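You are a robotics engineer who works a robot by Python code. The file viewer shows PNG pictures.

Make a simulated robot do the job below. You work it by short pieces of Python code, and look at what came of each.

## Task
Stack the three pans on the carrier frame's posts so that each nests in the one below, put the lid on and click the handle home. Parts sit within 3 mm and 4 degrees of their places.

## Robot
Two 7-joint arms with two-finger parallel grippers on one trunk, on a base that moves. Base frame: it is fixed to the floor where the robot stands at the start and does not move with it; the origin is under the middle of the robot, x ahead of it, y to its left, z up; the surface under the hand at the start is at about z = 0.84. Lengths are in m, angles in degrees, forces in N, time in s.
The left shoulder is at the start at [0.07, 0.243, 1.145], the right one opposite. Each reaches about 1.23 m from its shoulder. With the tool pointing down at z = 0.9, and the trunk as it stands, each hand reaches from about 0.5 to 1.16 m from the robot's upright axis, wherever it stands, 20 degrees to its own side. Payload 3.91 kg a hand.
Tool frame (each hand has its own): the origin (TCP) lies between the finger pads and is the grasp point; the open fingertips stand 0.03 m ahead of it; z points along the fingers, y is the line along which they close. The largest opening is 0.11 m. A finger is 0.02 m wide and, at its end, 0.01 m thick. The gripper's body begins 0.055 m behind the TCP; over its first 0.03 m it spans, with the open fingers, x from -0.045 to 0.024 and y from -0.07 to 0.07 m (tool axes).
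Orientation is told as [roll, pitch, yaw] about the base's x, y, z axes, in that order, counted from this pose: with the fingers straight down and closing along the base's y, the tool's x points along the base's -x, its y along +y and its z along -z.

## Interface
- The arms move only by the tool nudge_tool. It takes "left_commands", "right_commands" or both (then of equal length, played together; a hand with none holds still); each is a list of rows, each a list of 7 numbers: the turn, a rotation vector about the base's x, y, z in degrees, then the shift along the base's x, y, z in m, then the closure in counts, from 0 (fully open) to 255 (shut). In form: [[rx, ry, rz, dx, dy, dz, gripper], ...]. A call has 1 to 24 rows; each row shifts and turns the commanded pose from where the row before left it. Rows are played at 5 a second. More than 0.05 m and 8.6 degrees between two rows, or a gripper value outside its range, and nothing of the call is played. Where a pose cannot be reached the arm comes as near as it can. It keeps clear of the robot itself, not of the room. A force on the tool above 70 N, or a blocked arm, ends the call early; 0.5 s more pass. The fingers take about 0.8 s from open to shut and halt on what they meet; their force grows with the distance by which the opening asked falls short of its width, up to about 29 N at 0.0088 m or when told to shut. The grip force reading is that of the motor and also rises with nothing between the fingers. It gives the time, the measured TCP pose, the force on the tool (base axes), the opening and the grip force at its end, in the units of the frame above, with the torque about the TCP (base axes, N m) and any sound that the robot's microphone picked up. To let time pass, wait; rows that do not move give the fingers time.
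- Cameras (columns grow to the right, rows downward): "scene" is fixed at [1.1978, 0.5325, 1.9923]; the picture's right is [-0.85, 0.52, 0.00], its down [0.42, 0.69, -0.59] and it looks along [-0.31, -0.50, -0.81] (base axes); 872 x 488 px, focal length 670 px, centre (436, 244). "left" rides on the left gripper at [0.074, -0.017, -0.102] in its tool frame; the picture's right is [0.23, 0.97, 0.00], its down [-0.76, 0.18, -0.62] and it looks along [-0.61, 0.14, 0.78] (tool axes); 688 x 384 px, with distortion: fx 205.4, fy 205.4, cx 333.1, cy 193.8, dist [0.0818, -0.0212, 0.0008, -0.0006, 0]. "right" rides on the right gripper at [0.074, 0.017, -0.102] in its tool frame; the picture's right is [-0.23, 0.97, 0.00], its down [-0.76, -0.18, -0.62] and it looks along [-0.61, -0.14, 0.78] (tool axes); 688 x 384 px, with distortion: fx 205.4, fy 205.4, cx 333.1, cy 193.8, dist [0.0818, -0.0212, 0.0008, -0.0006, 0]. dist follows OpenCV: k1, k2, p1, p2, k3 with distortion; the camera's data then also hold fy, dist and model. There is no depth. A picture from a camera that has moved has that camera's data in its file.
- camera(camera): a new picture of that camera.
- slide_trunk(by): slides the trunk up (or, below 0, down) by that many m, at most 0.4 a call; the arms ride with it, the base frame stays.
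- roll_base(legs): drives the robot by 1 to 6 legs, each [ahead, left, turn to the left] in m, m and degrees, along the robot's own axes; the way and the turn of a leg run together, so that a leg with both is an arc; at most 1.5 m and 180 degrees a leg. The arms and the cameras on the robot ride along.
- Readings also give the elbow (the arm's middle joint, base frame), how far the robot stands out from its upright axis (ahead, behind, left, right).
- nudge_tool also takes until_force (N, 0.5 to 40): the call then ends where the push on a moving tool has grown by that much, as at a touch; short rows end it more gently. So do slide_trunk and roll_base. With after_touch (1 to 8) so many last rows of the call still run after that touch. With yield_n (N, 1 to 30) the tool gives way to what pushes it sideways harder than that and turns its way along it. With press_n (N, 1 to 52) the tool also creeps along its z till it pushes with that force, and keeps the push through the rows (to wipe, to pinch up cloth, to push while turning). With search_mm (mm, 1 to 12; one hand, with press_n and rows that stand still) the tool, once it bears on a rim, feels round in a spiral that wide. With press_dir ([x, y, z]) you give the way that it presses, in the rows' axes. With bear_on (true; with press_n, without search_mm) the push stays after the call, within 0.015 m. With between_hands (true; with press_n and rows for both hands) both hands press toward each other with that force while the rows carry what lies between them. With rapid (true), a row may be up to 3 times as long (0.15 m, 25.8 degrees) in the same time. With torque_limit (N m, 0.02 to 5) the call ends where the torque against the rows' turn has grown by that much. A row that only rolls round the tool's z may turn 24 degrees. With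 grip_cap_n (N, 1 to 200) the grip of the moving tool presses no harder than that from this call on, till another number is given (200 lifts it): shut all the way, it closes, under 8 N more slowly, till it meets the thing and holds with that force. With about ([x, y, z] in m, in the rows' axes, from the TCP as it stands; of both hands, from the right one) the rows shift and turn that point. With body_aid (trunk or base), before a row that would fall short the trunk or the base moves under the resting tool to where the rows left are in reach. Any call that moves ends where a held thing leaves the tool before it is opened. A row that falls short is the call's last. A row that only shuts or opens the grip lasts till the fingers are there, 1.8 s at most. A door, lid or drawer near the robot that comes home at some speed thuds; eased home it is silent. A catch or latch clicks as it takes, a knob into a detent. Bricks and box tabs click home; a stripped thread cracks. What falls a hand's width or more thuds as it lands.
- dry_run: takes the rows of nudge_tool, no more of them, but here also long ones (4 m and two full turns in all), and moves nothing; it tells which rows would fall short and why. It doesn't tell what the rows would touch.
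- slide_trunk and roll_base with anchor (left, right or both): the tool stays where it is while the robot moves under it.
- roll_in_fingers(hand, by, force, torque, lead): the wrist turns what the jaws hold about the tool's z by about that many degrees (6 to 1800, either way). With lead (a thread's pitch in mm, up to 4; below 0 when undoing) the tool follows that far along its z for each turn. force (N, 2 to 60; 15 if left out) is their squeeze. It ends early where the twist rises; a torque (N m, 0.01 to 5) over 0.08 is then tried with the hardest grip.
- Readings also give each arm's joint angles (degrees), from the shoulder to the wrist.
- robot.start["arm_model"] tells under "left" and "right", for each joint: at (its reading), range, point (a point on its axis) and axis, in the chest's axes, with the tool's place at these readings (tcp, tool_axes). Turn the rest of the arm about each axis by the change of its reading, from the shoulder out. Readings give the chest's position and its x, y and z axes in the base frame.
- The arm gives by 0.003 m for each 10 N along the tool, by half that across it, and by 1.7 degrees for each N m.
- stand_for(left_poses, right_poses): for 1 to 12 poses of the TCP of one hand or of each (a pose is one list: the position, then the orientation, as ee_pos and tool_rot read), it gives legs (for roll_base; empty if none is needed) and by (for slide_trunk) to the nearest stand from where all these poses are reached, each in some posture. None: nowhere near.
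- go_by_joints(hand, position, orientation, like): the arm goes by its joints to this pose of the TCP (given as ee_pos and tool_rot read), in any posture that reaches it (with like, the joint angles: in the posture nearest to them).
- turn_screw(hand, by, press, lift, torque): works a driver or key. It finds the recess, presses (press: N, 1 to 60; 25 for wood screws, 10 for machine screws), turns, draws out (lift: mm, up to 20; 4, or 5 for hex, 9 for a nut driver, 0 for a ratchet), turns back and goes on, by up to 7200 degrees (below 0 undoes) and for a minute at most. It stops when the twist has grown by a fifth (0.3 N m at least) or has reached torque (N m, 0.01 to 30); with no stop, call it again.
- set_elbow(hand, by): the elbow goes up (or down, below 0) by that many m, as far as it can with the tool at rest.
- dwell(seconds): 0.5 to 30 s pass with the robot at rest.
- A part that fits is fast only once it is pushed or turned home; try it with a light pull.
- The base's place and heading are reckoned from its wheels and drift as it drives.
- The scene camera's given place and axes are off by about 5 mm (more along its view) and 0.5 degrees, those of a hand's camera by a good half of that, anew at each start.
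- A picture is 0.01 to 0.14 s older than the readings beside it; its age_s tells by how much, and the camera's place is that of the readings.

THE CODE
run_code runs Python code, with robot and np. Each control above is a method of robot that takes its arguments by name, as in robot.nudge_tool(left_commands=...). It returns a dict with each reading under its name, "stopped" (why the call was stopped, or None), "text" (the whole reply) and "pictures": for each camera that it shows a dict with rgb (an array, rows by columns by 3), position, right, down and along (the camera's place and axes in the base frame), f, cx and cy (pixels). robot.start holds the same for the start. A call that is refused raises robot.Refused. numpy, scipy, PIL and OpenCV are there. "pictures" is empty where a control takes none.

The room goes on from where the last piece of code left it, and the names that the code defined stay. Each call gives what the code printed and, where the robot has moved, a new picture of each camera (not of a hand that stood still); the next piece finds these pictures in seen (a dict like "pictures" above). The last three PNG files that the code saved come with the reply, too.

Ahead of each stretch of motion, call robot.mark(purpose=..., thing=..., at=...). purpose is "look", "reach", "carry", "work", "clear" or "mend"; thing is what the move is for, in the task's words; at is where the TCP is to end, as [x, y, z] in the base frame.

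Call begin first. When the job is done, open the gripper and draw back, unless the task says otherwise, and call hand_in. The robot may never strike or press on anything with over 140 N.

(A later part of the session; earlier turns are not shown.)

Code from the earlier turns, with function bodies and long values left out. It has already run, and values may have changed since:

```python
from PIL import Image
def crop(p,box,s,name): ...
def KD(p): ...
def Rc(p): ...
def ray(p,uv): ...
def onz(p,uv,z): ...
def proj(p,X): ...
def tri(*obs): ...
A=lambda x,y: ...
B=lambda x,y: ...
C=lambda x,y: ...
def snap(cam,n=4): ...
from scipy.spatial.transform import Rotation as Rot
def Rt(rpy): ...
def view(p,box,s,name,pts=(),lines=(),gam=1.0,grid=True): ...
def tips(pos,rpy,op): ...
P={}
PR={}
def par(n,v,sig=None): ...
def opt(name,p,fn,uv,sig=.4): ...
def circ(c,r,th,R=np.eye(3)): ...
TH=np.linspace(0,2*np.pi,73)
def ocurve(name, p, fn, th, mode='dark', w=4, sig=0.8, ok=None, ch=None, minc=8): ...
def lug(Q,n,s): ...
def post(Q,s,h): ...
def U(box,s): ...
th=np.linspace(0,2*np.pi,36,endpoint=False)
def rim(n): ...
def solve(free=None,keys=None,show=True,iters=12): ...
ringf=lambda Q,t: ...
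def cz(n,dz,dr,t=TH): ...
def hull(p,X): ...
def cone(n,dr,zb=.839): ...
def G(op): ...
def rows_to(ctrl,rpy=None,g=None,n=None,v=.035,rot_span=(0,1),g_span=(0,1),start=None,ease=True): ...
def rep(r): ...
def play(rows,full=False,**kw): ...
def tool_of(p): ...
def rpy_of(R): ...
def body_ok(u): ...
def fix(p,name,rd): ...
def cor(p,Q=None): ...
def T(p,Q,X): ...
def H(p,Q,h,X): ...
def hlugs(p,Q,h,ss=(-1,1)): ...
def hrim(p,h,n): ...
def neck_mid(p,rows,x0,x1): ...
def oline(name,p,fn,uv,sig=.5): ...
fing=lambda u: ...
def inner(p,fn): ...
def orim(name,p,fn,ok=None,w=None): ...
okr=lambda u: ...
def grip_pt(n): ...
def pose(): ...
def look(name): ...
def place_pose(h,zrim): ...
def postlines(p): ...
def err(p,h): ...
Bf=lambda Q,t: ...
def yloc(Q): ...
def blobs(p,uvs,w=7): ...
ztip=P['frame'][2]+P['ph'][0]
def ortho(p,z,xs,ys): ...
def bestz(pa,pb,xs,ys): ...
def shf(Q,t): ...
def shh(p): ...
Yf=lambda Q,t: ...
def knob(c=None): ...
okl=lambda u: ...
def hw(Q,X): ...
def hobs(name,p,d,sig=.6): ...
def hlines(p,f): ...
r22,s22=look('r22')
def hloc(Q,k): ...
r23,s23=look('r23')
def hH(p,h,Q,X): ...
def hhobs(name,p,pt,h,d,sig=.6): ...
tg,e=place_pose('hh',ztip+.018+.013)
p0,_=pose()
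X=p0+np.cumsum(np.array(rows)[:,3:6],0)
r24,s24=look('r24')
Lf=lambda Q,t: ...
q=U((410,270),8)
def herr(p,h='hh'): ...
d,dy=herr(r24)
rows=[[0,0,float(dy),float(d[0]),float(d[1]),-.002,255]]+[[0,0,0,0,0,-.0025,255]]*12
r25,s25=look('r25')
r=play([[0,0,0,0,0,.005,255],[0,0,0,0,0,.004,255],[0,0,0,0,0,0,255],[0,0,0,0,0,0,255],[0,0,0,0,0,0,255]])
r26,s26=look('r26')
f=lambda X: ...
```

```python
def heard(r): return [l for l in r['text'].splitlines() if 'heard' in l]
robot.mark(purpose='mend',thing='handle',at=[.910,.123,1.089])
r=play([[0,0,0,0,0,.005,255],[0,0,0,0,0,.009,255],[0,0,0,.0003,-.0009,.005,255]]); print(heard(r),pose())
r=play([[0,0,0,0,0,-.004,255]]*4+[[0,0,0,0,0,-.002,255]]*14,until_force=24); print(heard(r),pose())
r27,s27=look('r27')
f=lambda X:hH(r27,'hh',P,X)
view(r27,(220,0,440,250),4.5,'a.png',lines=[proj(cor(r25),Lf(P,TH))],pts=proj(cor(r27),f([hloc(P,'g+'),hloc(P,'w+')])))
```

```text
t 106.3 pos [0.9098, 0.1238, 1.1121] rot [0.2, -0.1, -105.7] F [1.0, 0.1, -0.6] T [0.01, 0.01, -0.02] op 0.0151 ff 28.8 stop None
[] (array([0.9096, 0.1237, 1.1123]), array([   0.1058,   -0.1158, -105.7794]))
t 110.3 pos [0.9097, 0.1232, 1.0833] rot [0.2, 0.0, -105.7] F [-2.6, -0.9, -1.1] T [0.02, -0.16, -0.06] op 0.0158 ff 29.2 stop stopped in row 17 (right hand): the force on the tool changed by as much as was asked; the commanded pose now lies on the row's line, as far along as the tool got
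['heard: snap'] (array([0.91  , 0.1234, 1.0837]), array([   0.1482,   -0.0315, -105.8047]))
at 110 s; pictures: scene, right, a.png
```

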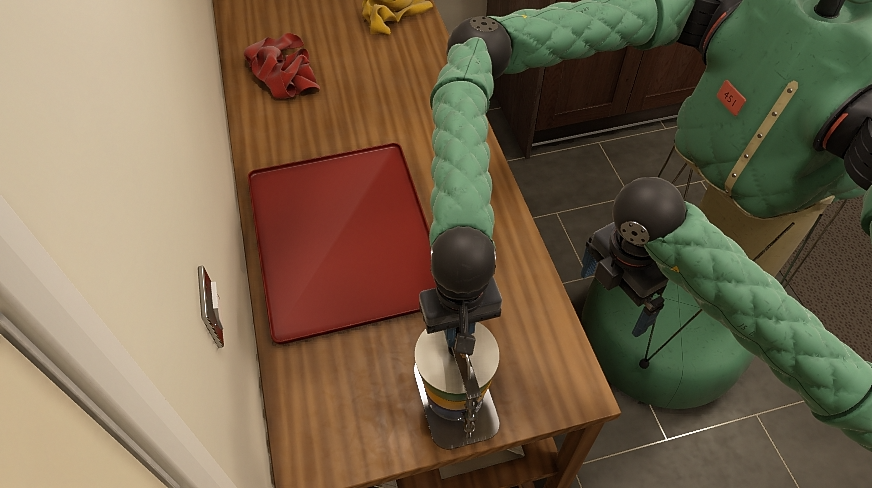

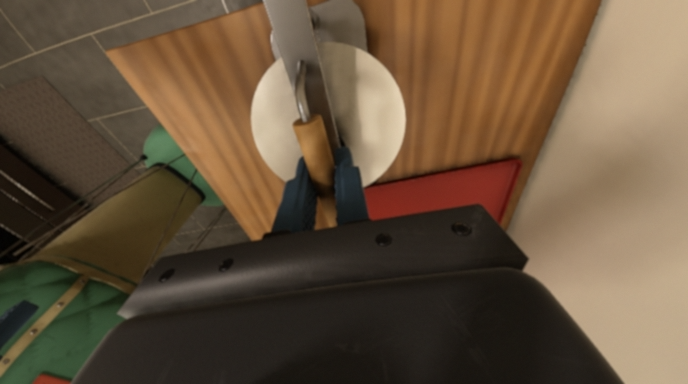

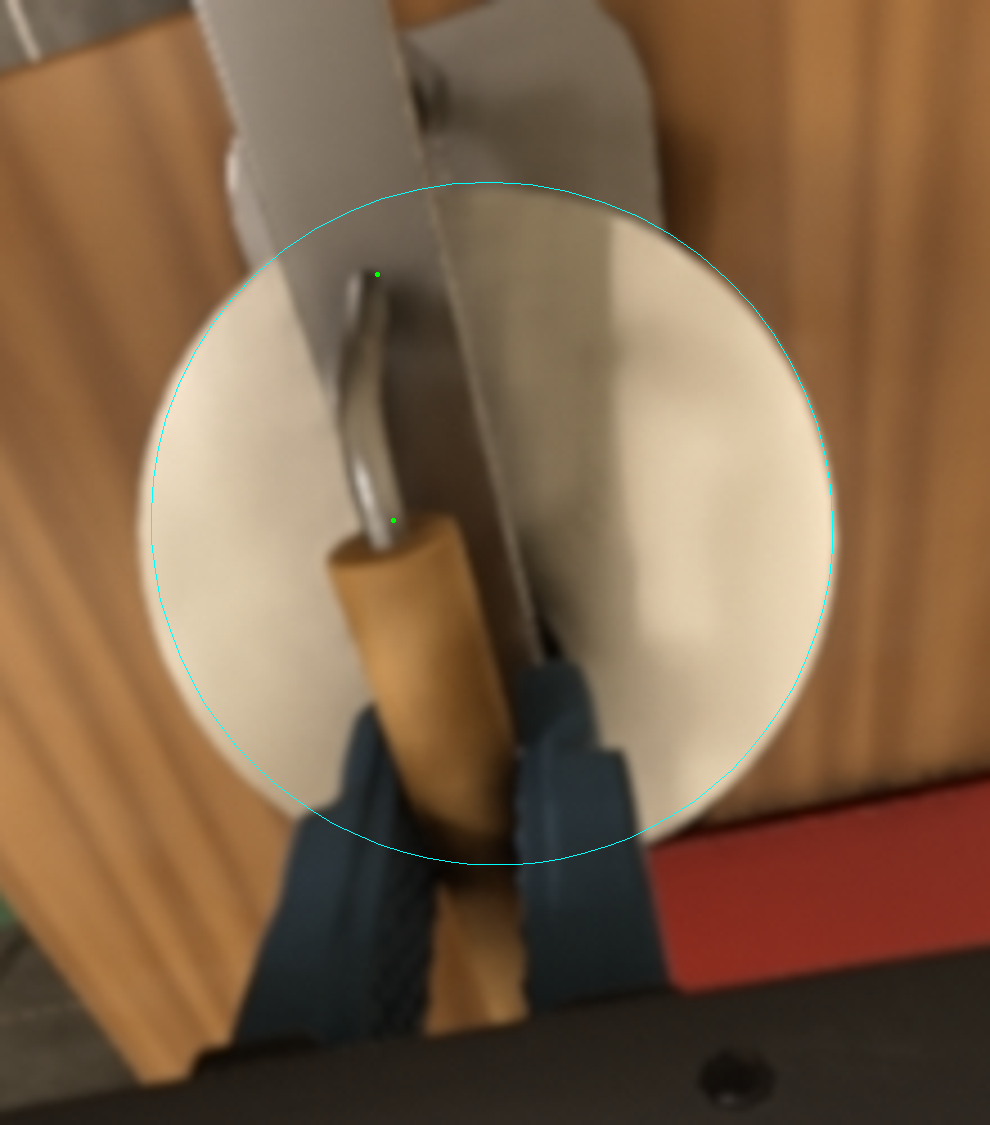

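```python
par('hh2',P['hh'].copy(),[.001,.002,.01,.03,.003,.005])
q=U((220,0),4.5); hhobs('hh r27',r27,r27,'hh2',{'g+':q(390,543),'w+':q(371,283)}); solve(['hh2'],['hh r27']); print(hH(r27,'hh2',P,[0,0,0]),hH(r25,'hh',P,[0,0,0]))
robot.mark(purpose='work',thing='handle',at=[.910,.123,1.084])
r=play([[0,0,0,-.0003,0,.0006,255],[0,0,0,0,0,.0006,255]]+[[0,0,0,0,0,0,255]]*4); print(heard(r),pose())
r28,s28=look('r28')
W=Image.new('RGB',(1200,640))
for i,p in enumerate((s25,s27,s28)): W.paste(view(p,(448,350,488,414),10,None,gam=.7),(400*i,0))
W.save('a.png')
```

```text
hh2 [-0.0019  0.0003  0.0486 -0.0086  0.0037  0.0015] +- [0.0004 0.0005 0.0018 0.0105 0.003  0.0049]
{'hh r27': 0.1}
[[0.9099 0.1214 1.0351]] [[0.9095 0.1209 1.0335]]
t 111.5 pos [0.9096, 0.1232, 1.0834] rot [0.2, 0.0, -105.7] F [1.6, 0.2, -0.9] T [0.06, -0.01, 0.01] op 0.0154 ff 29.2 stop None
[] (array([0.9099, 0.1234, 1.0837]), array([   0.1263,   -0.0391, -105.8087]))
at 112 s; pictures: scene, a.png
```

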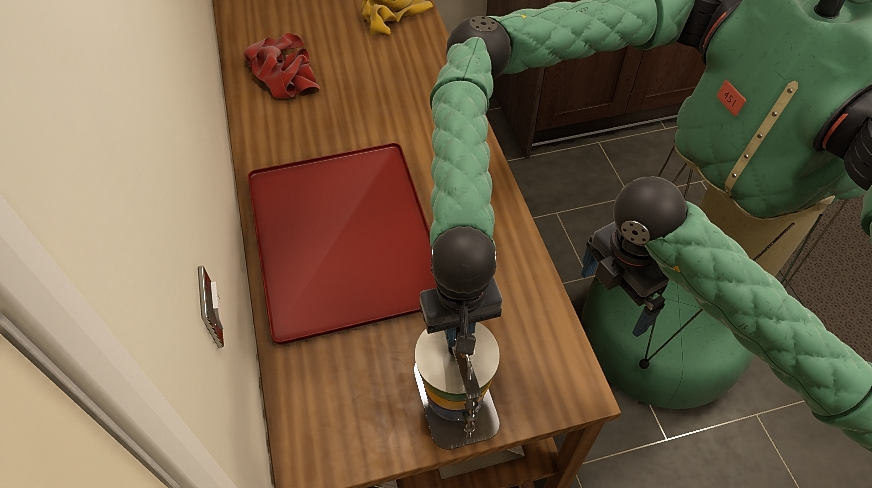

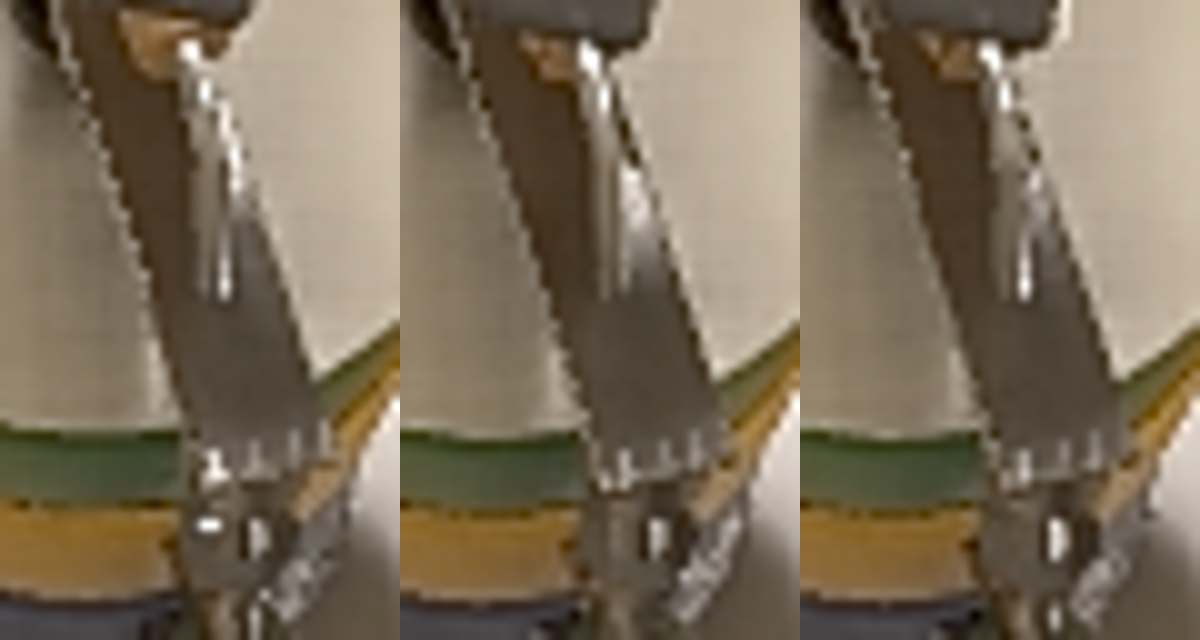

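```python
r=play([[0,0,0,0,0,.0005,255]]*3+[[0,0,0,0,0,0,255]]*4); print(heard(r),pose())
r29,s29=look('r29')
a_=r28['rgb'][:200].astype(float).mean(2); b_=r29['rgb'][:200].astype(float).mean(2); print('picture change',np.abs(a_-b_).mean(), 'vs 4 mm rise',np.abs(r25['rgb'][:200].astype(float).mean(2)-r26['rgb'][:200].astype(float).mean(2)).mean())
```

```text
t 113.0 pos [0.9096, 0.1232, 1.0834] rot [0.2, 0.0, -105.7] F [1.4, -0.8, -7.3] T [0.03, -0.06, 0.0] op 0.0154 ff 29.7 stop None
[] (array([0.9099, 0.1234, 1.0837]), array([   0.128 ,   -0.0425, -105.8088]))
picture change 0.47230862403100776 vs 4 mm rise 3.3419113372093023
at 113 s; pictures: scene
```

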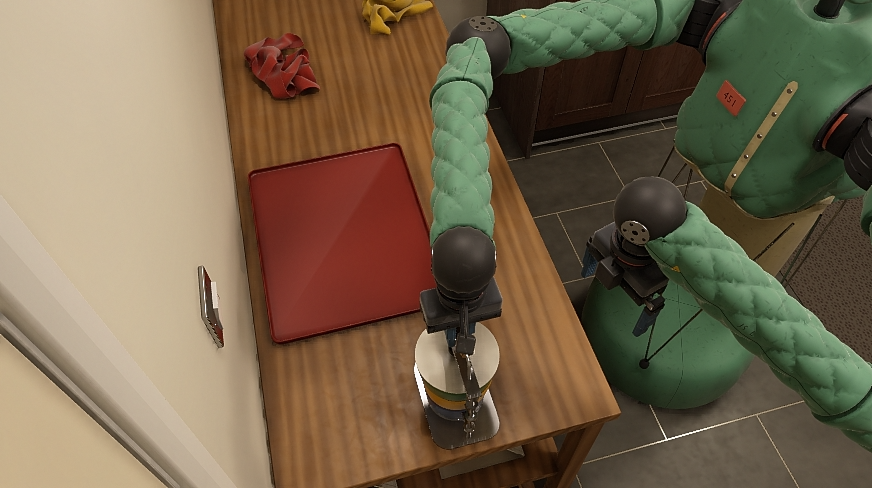

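```python
end=np.array([.86,-.07,1.19])
robot.mark(purpose='clear',thing='handle',at=list(end))
r=play([[0,0,0,0,0,-.0015,G(.05)],[0,0,0,0,0,0,G(.05)]]); print(heard(r))
assert r['right_opening']>.035
p0,_=pose()
r=play(rows_to([p0+[0,0,.11],end],None,G(.08),n=10,g_span=(.1,.7))); print(heard(r))
r30,s30=look('r30'); l30=snap('left')
par('hf',[*P['frame'][:2],1.0338,P['frame'][3]])
f=lambda X:np.atleast_2d(X)@Rot.from_euler('z',P['hf'][3]).as_matrix().T+P['hf'][:3]
view(s30,(400,280,520,460),6,'a.png',gam=.8)
view(s30,(400,280,520,460),6,'b.png',gam=.8,lines=hlines(s30,f)+[proj(cor(s30),circ([*P['frame'][:2],.9995],P['lid'][3],TH))])
view(l30,(200,110,360,240),7,'c.png',gam=.7)
```

```text
t 114.0 pos [0.9108, 0.1242, 1.0844] rot [0.1, -0.1, -105.7] F [0.4, 0.2, -0.1] T [-0.01, 0.02, -0.02] op 0.0502 ff 0.1 stop None
[]
t 116.3 pos [0.8597, -0.0679, 1.1887] rot [0.1, 0.0, -105.7] F [-0.3, -0.1, 0.2] T [0.0, 0.0, 0.02] op 0.0802 ff 0.0 stop None
[]
at 116 s; pictures: scene, right, a.png, b.png, c.png
```

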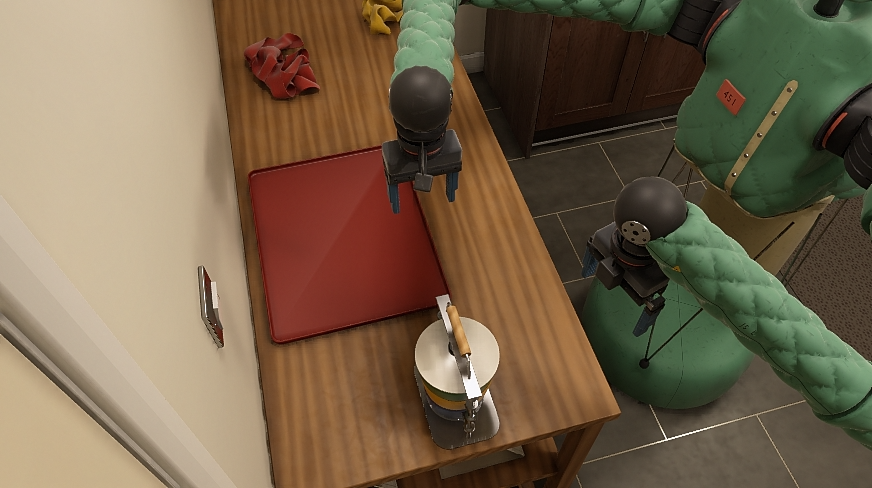

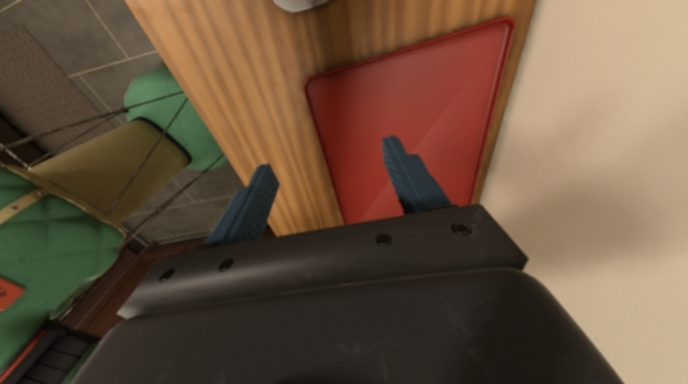

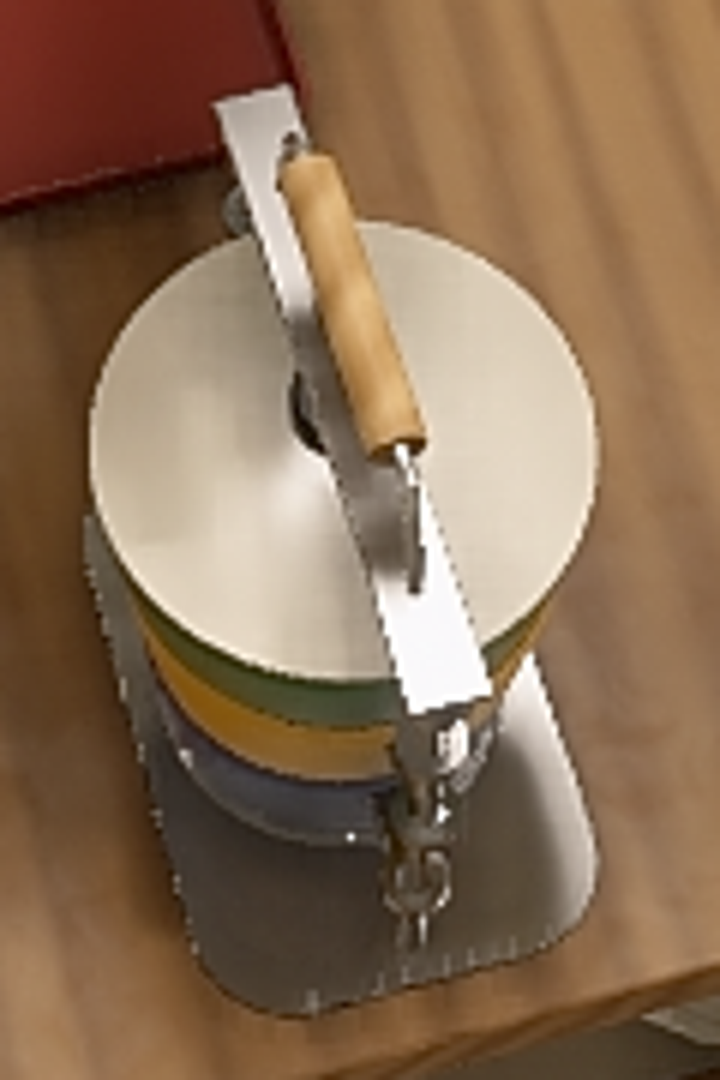

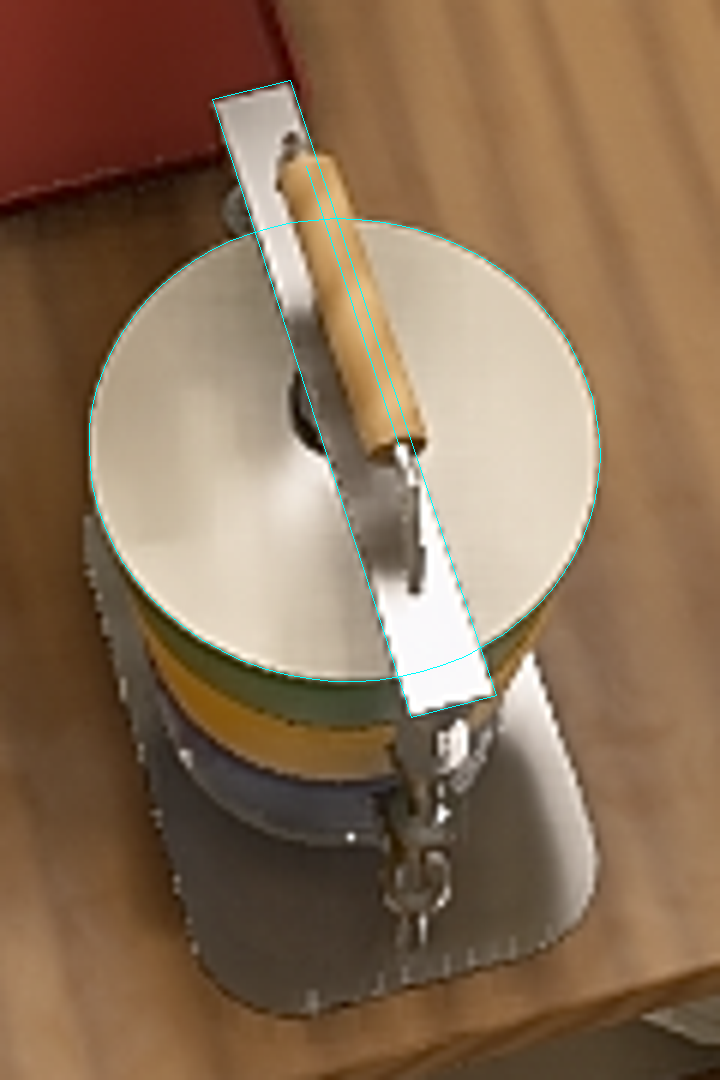

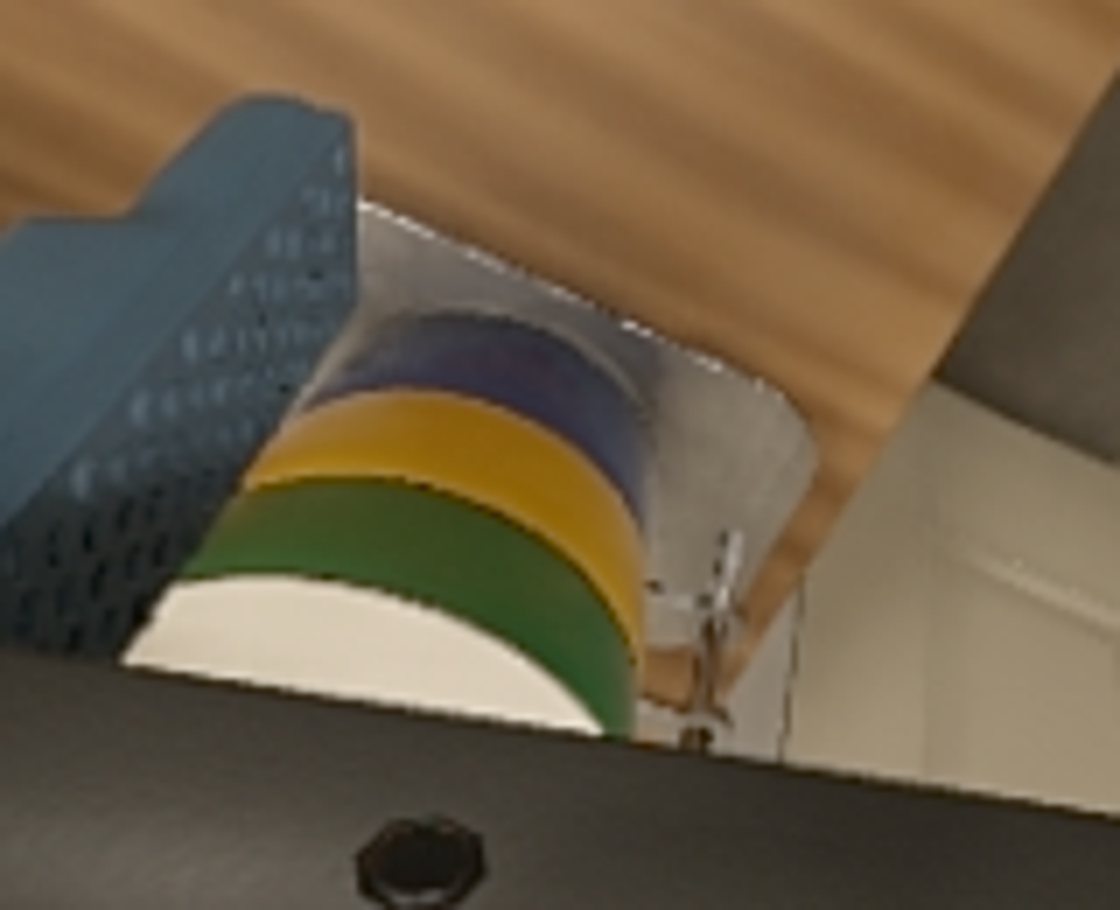

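Request:
hand_in()

```text
Handed in.
```

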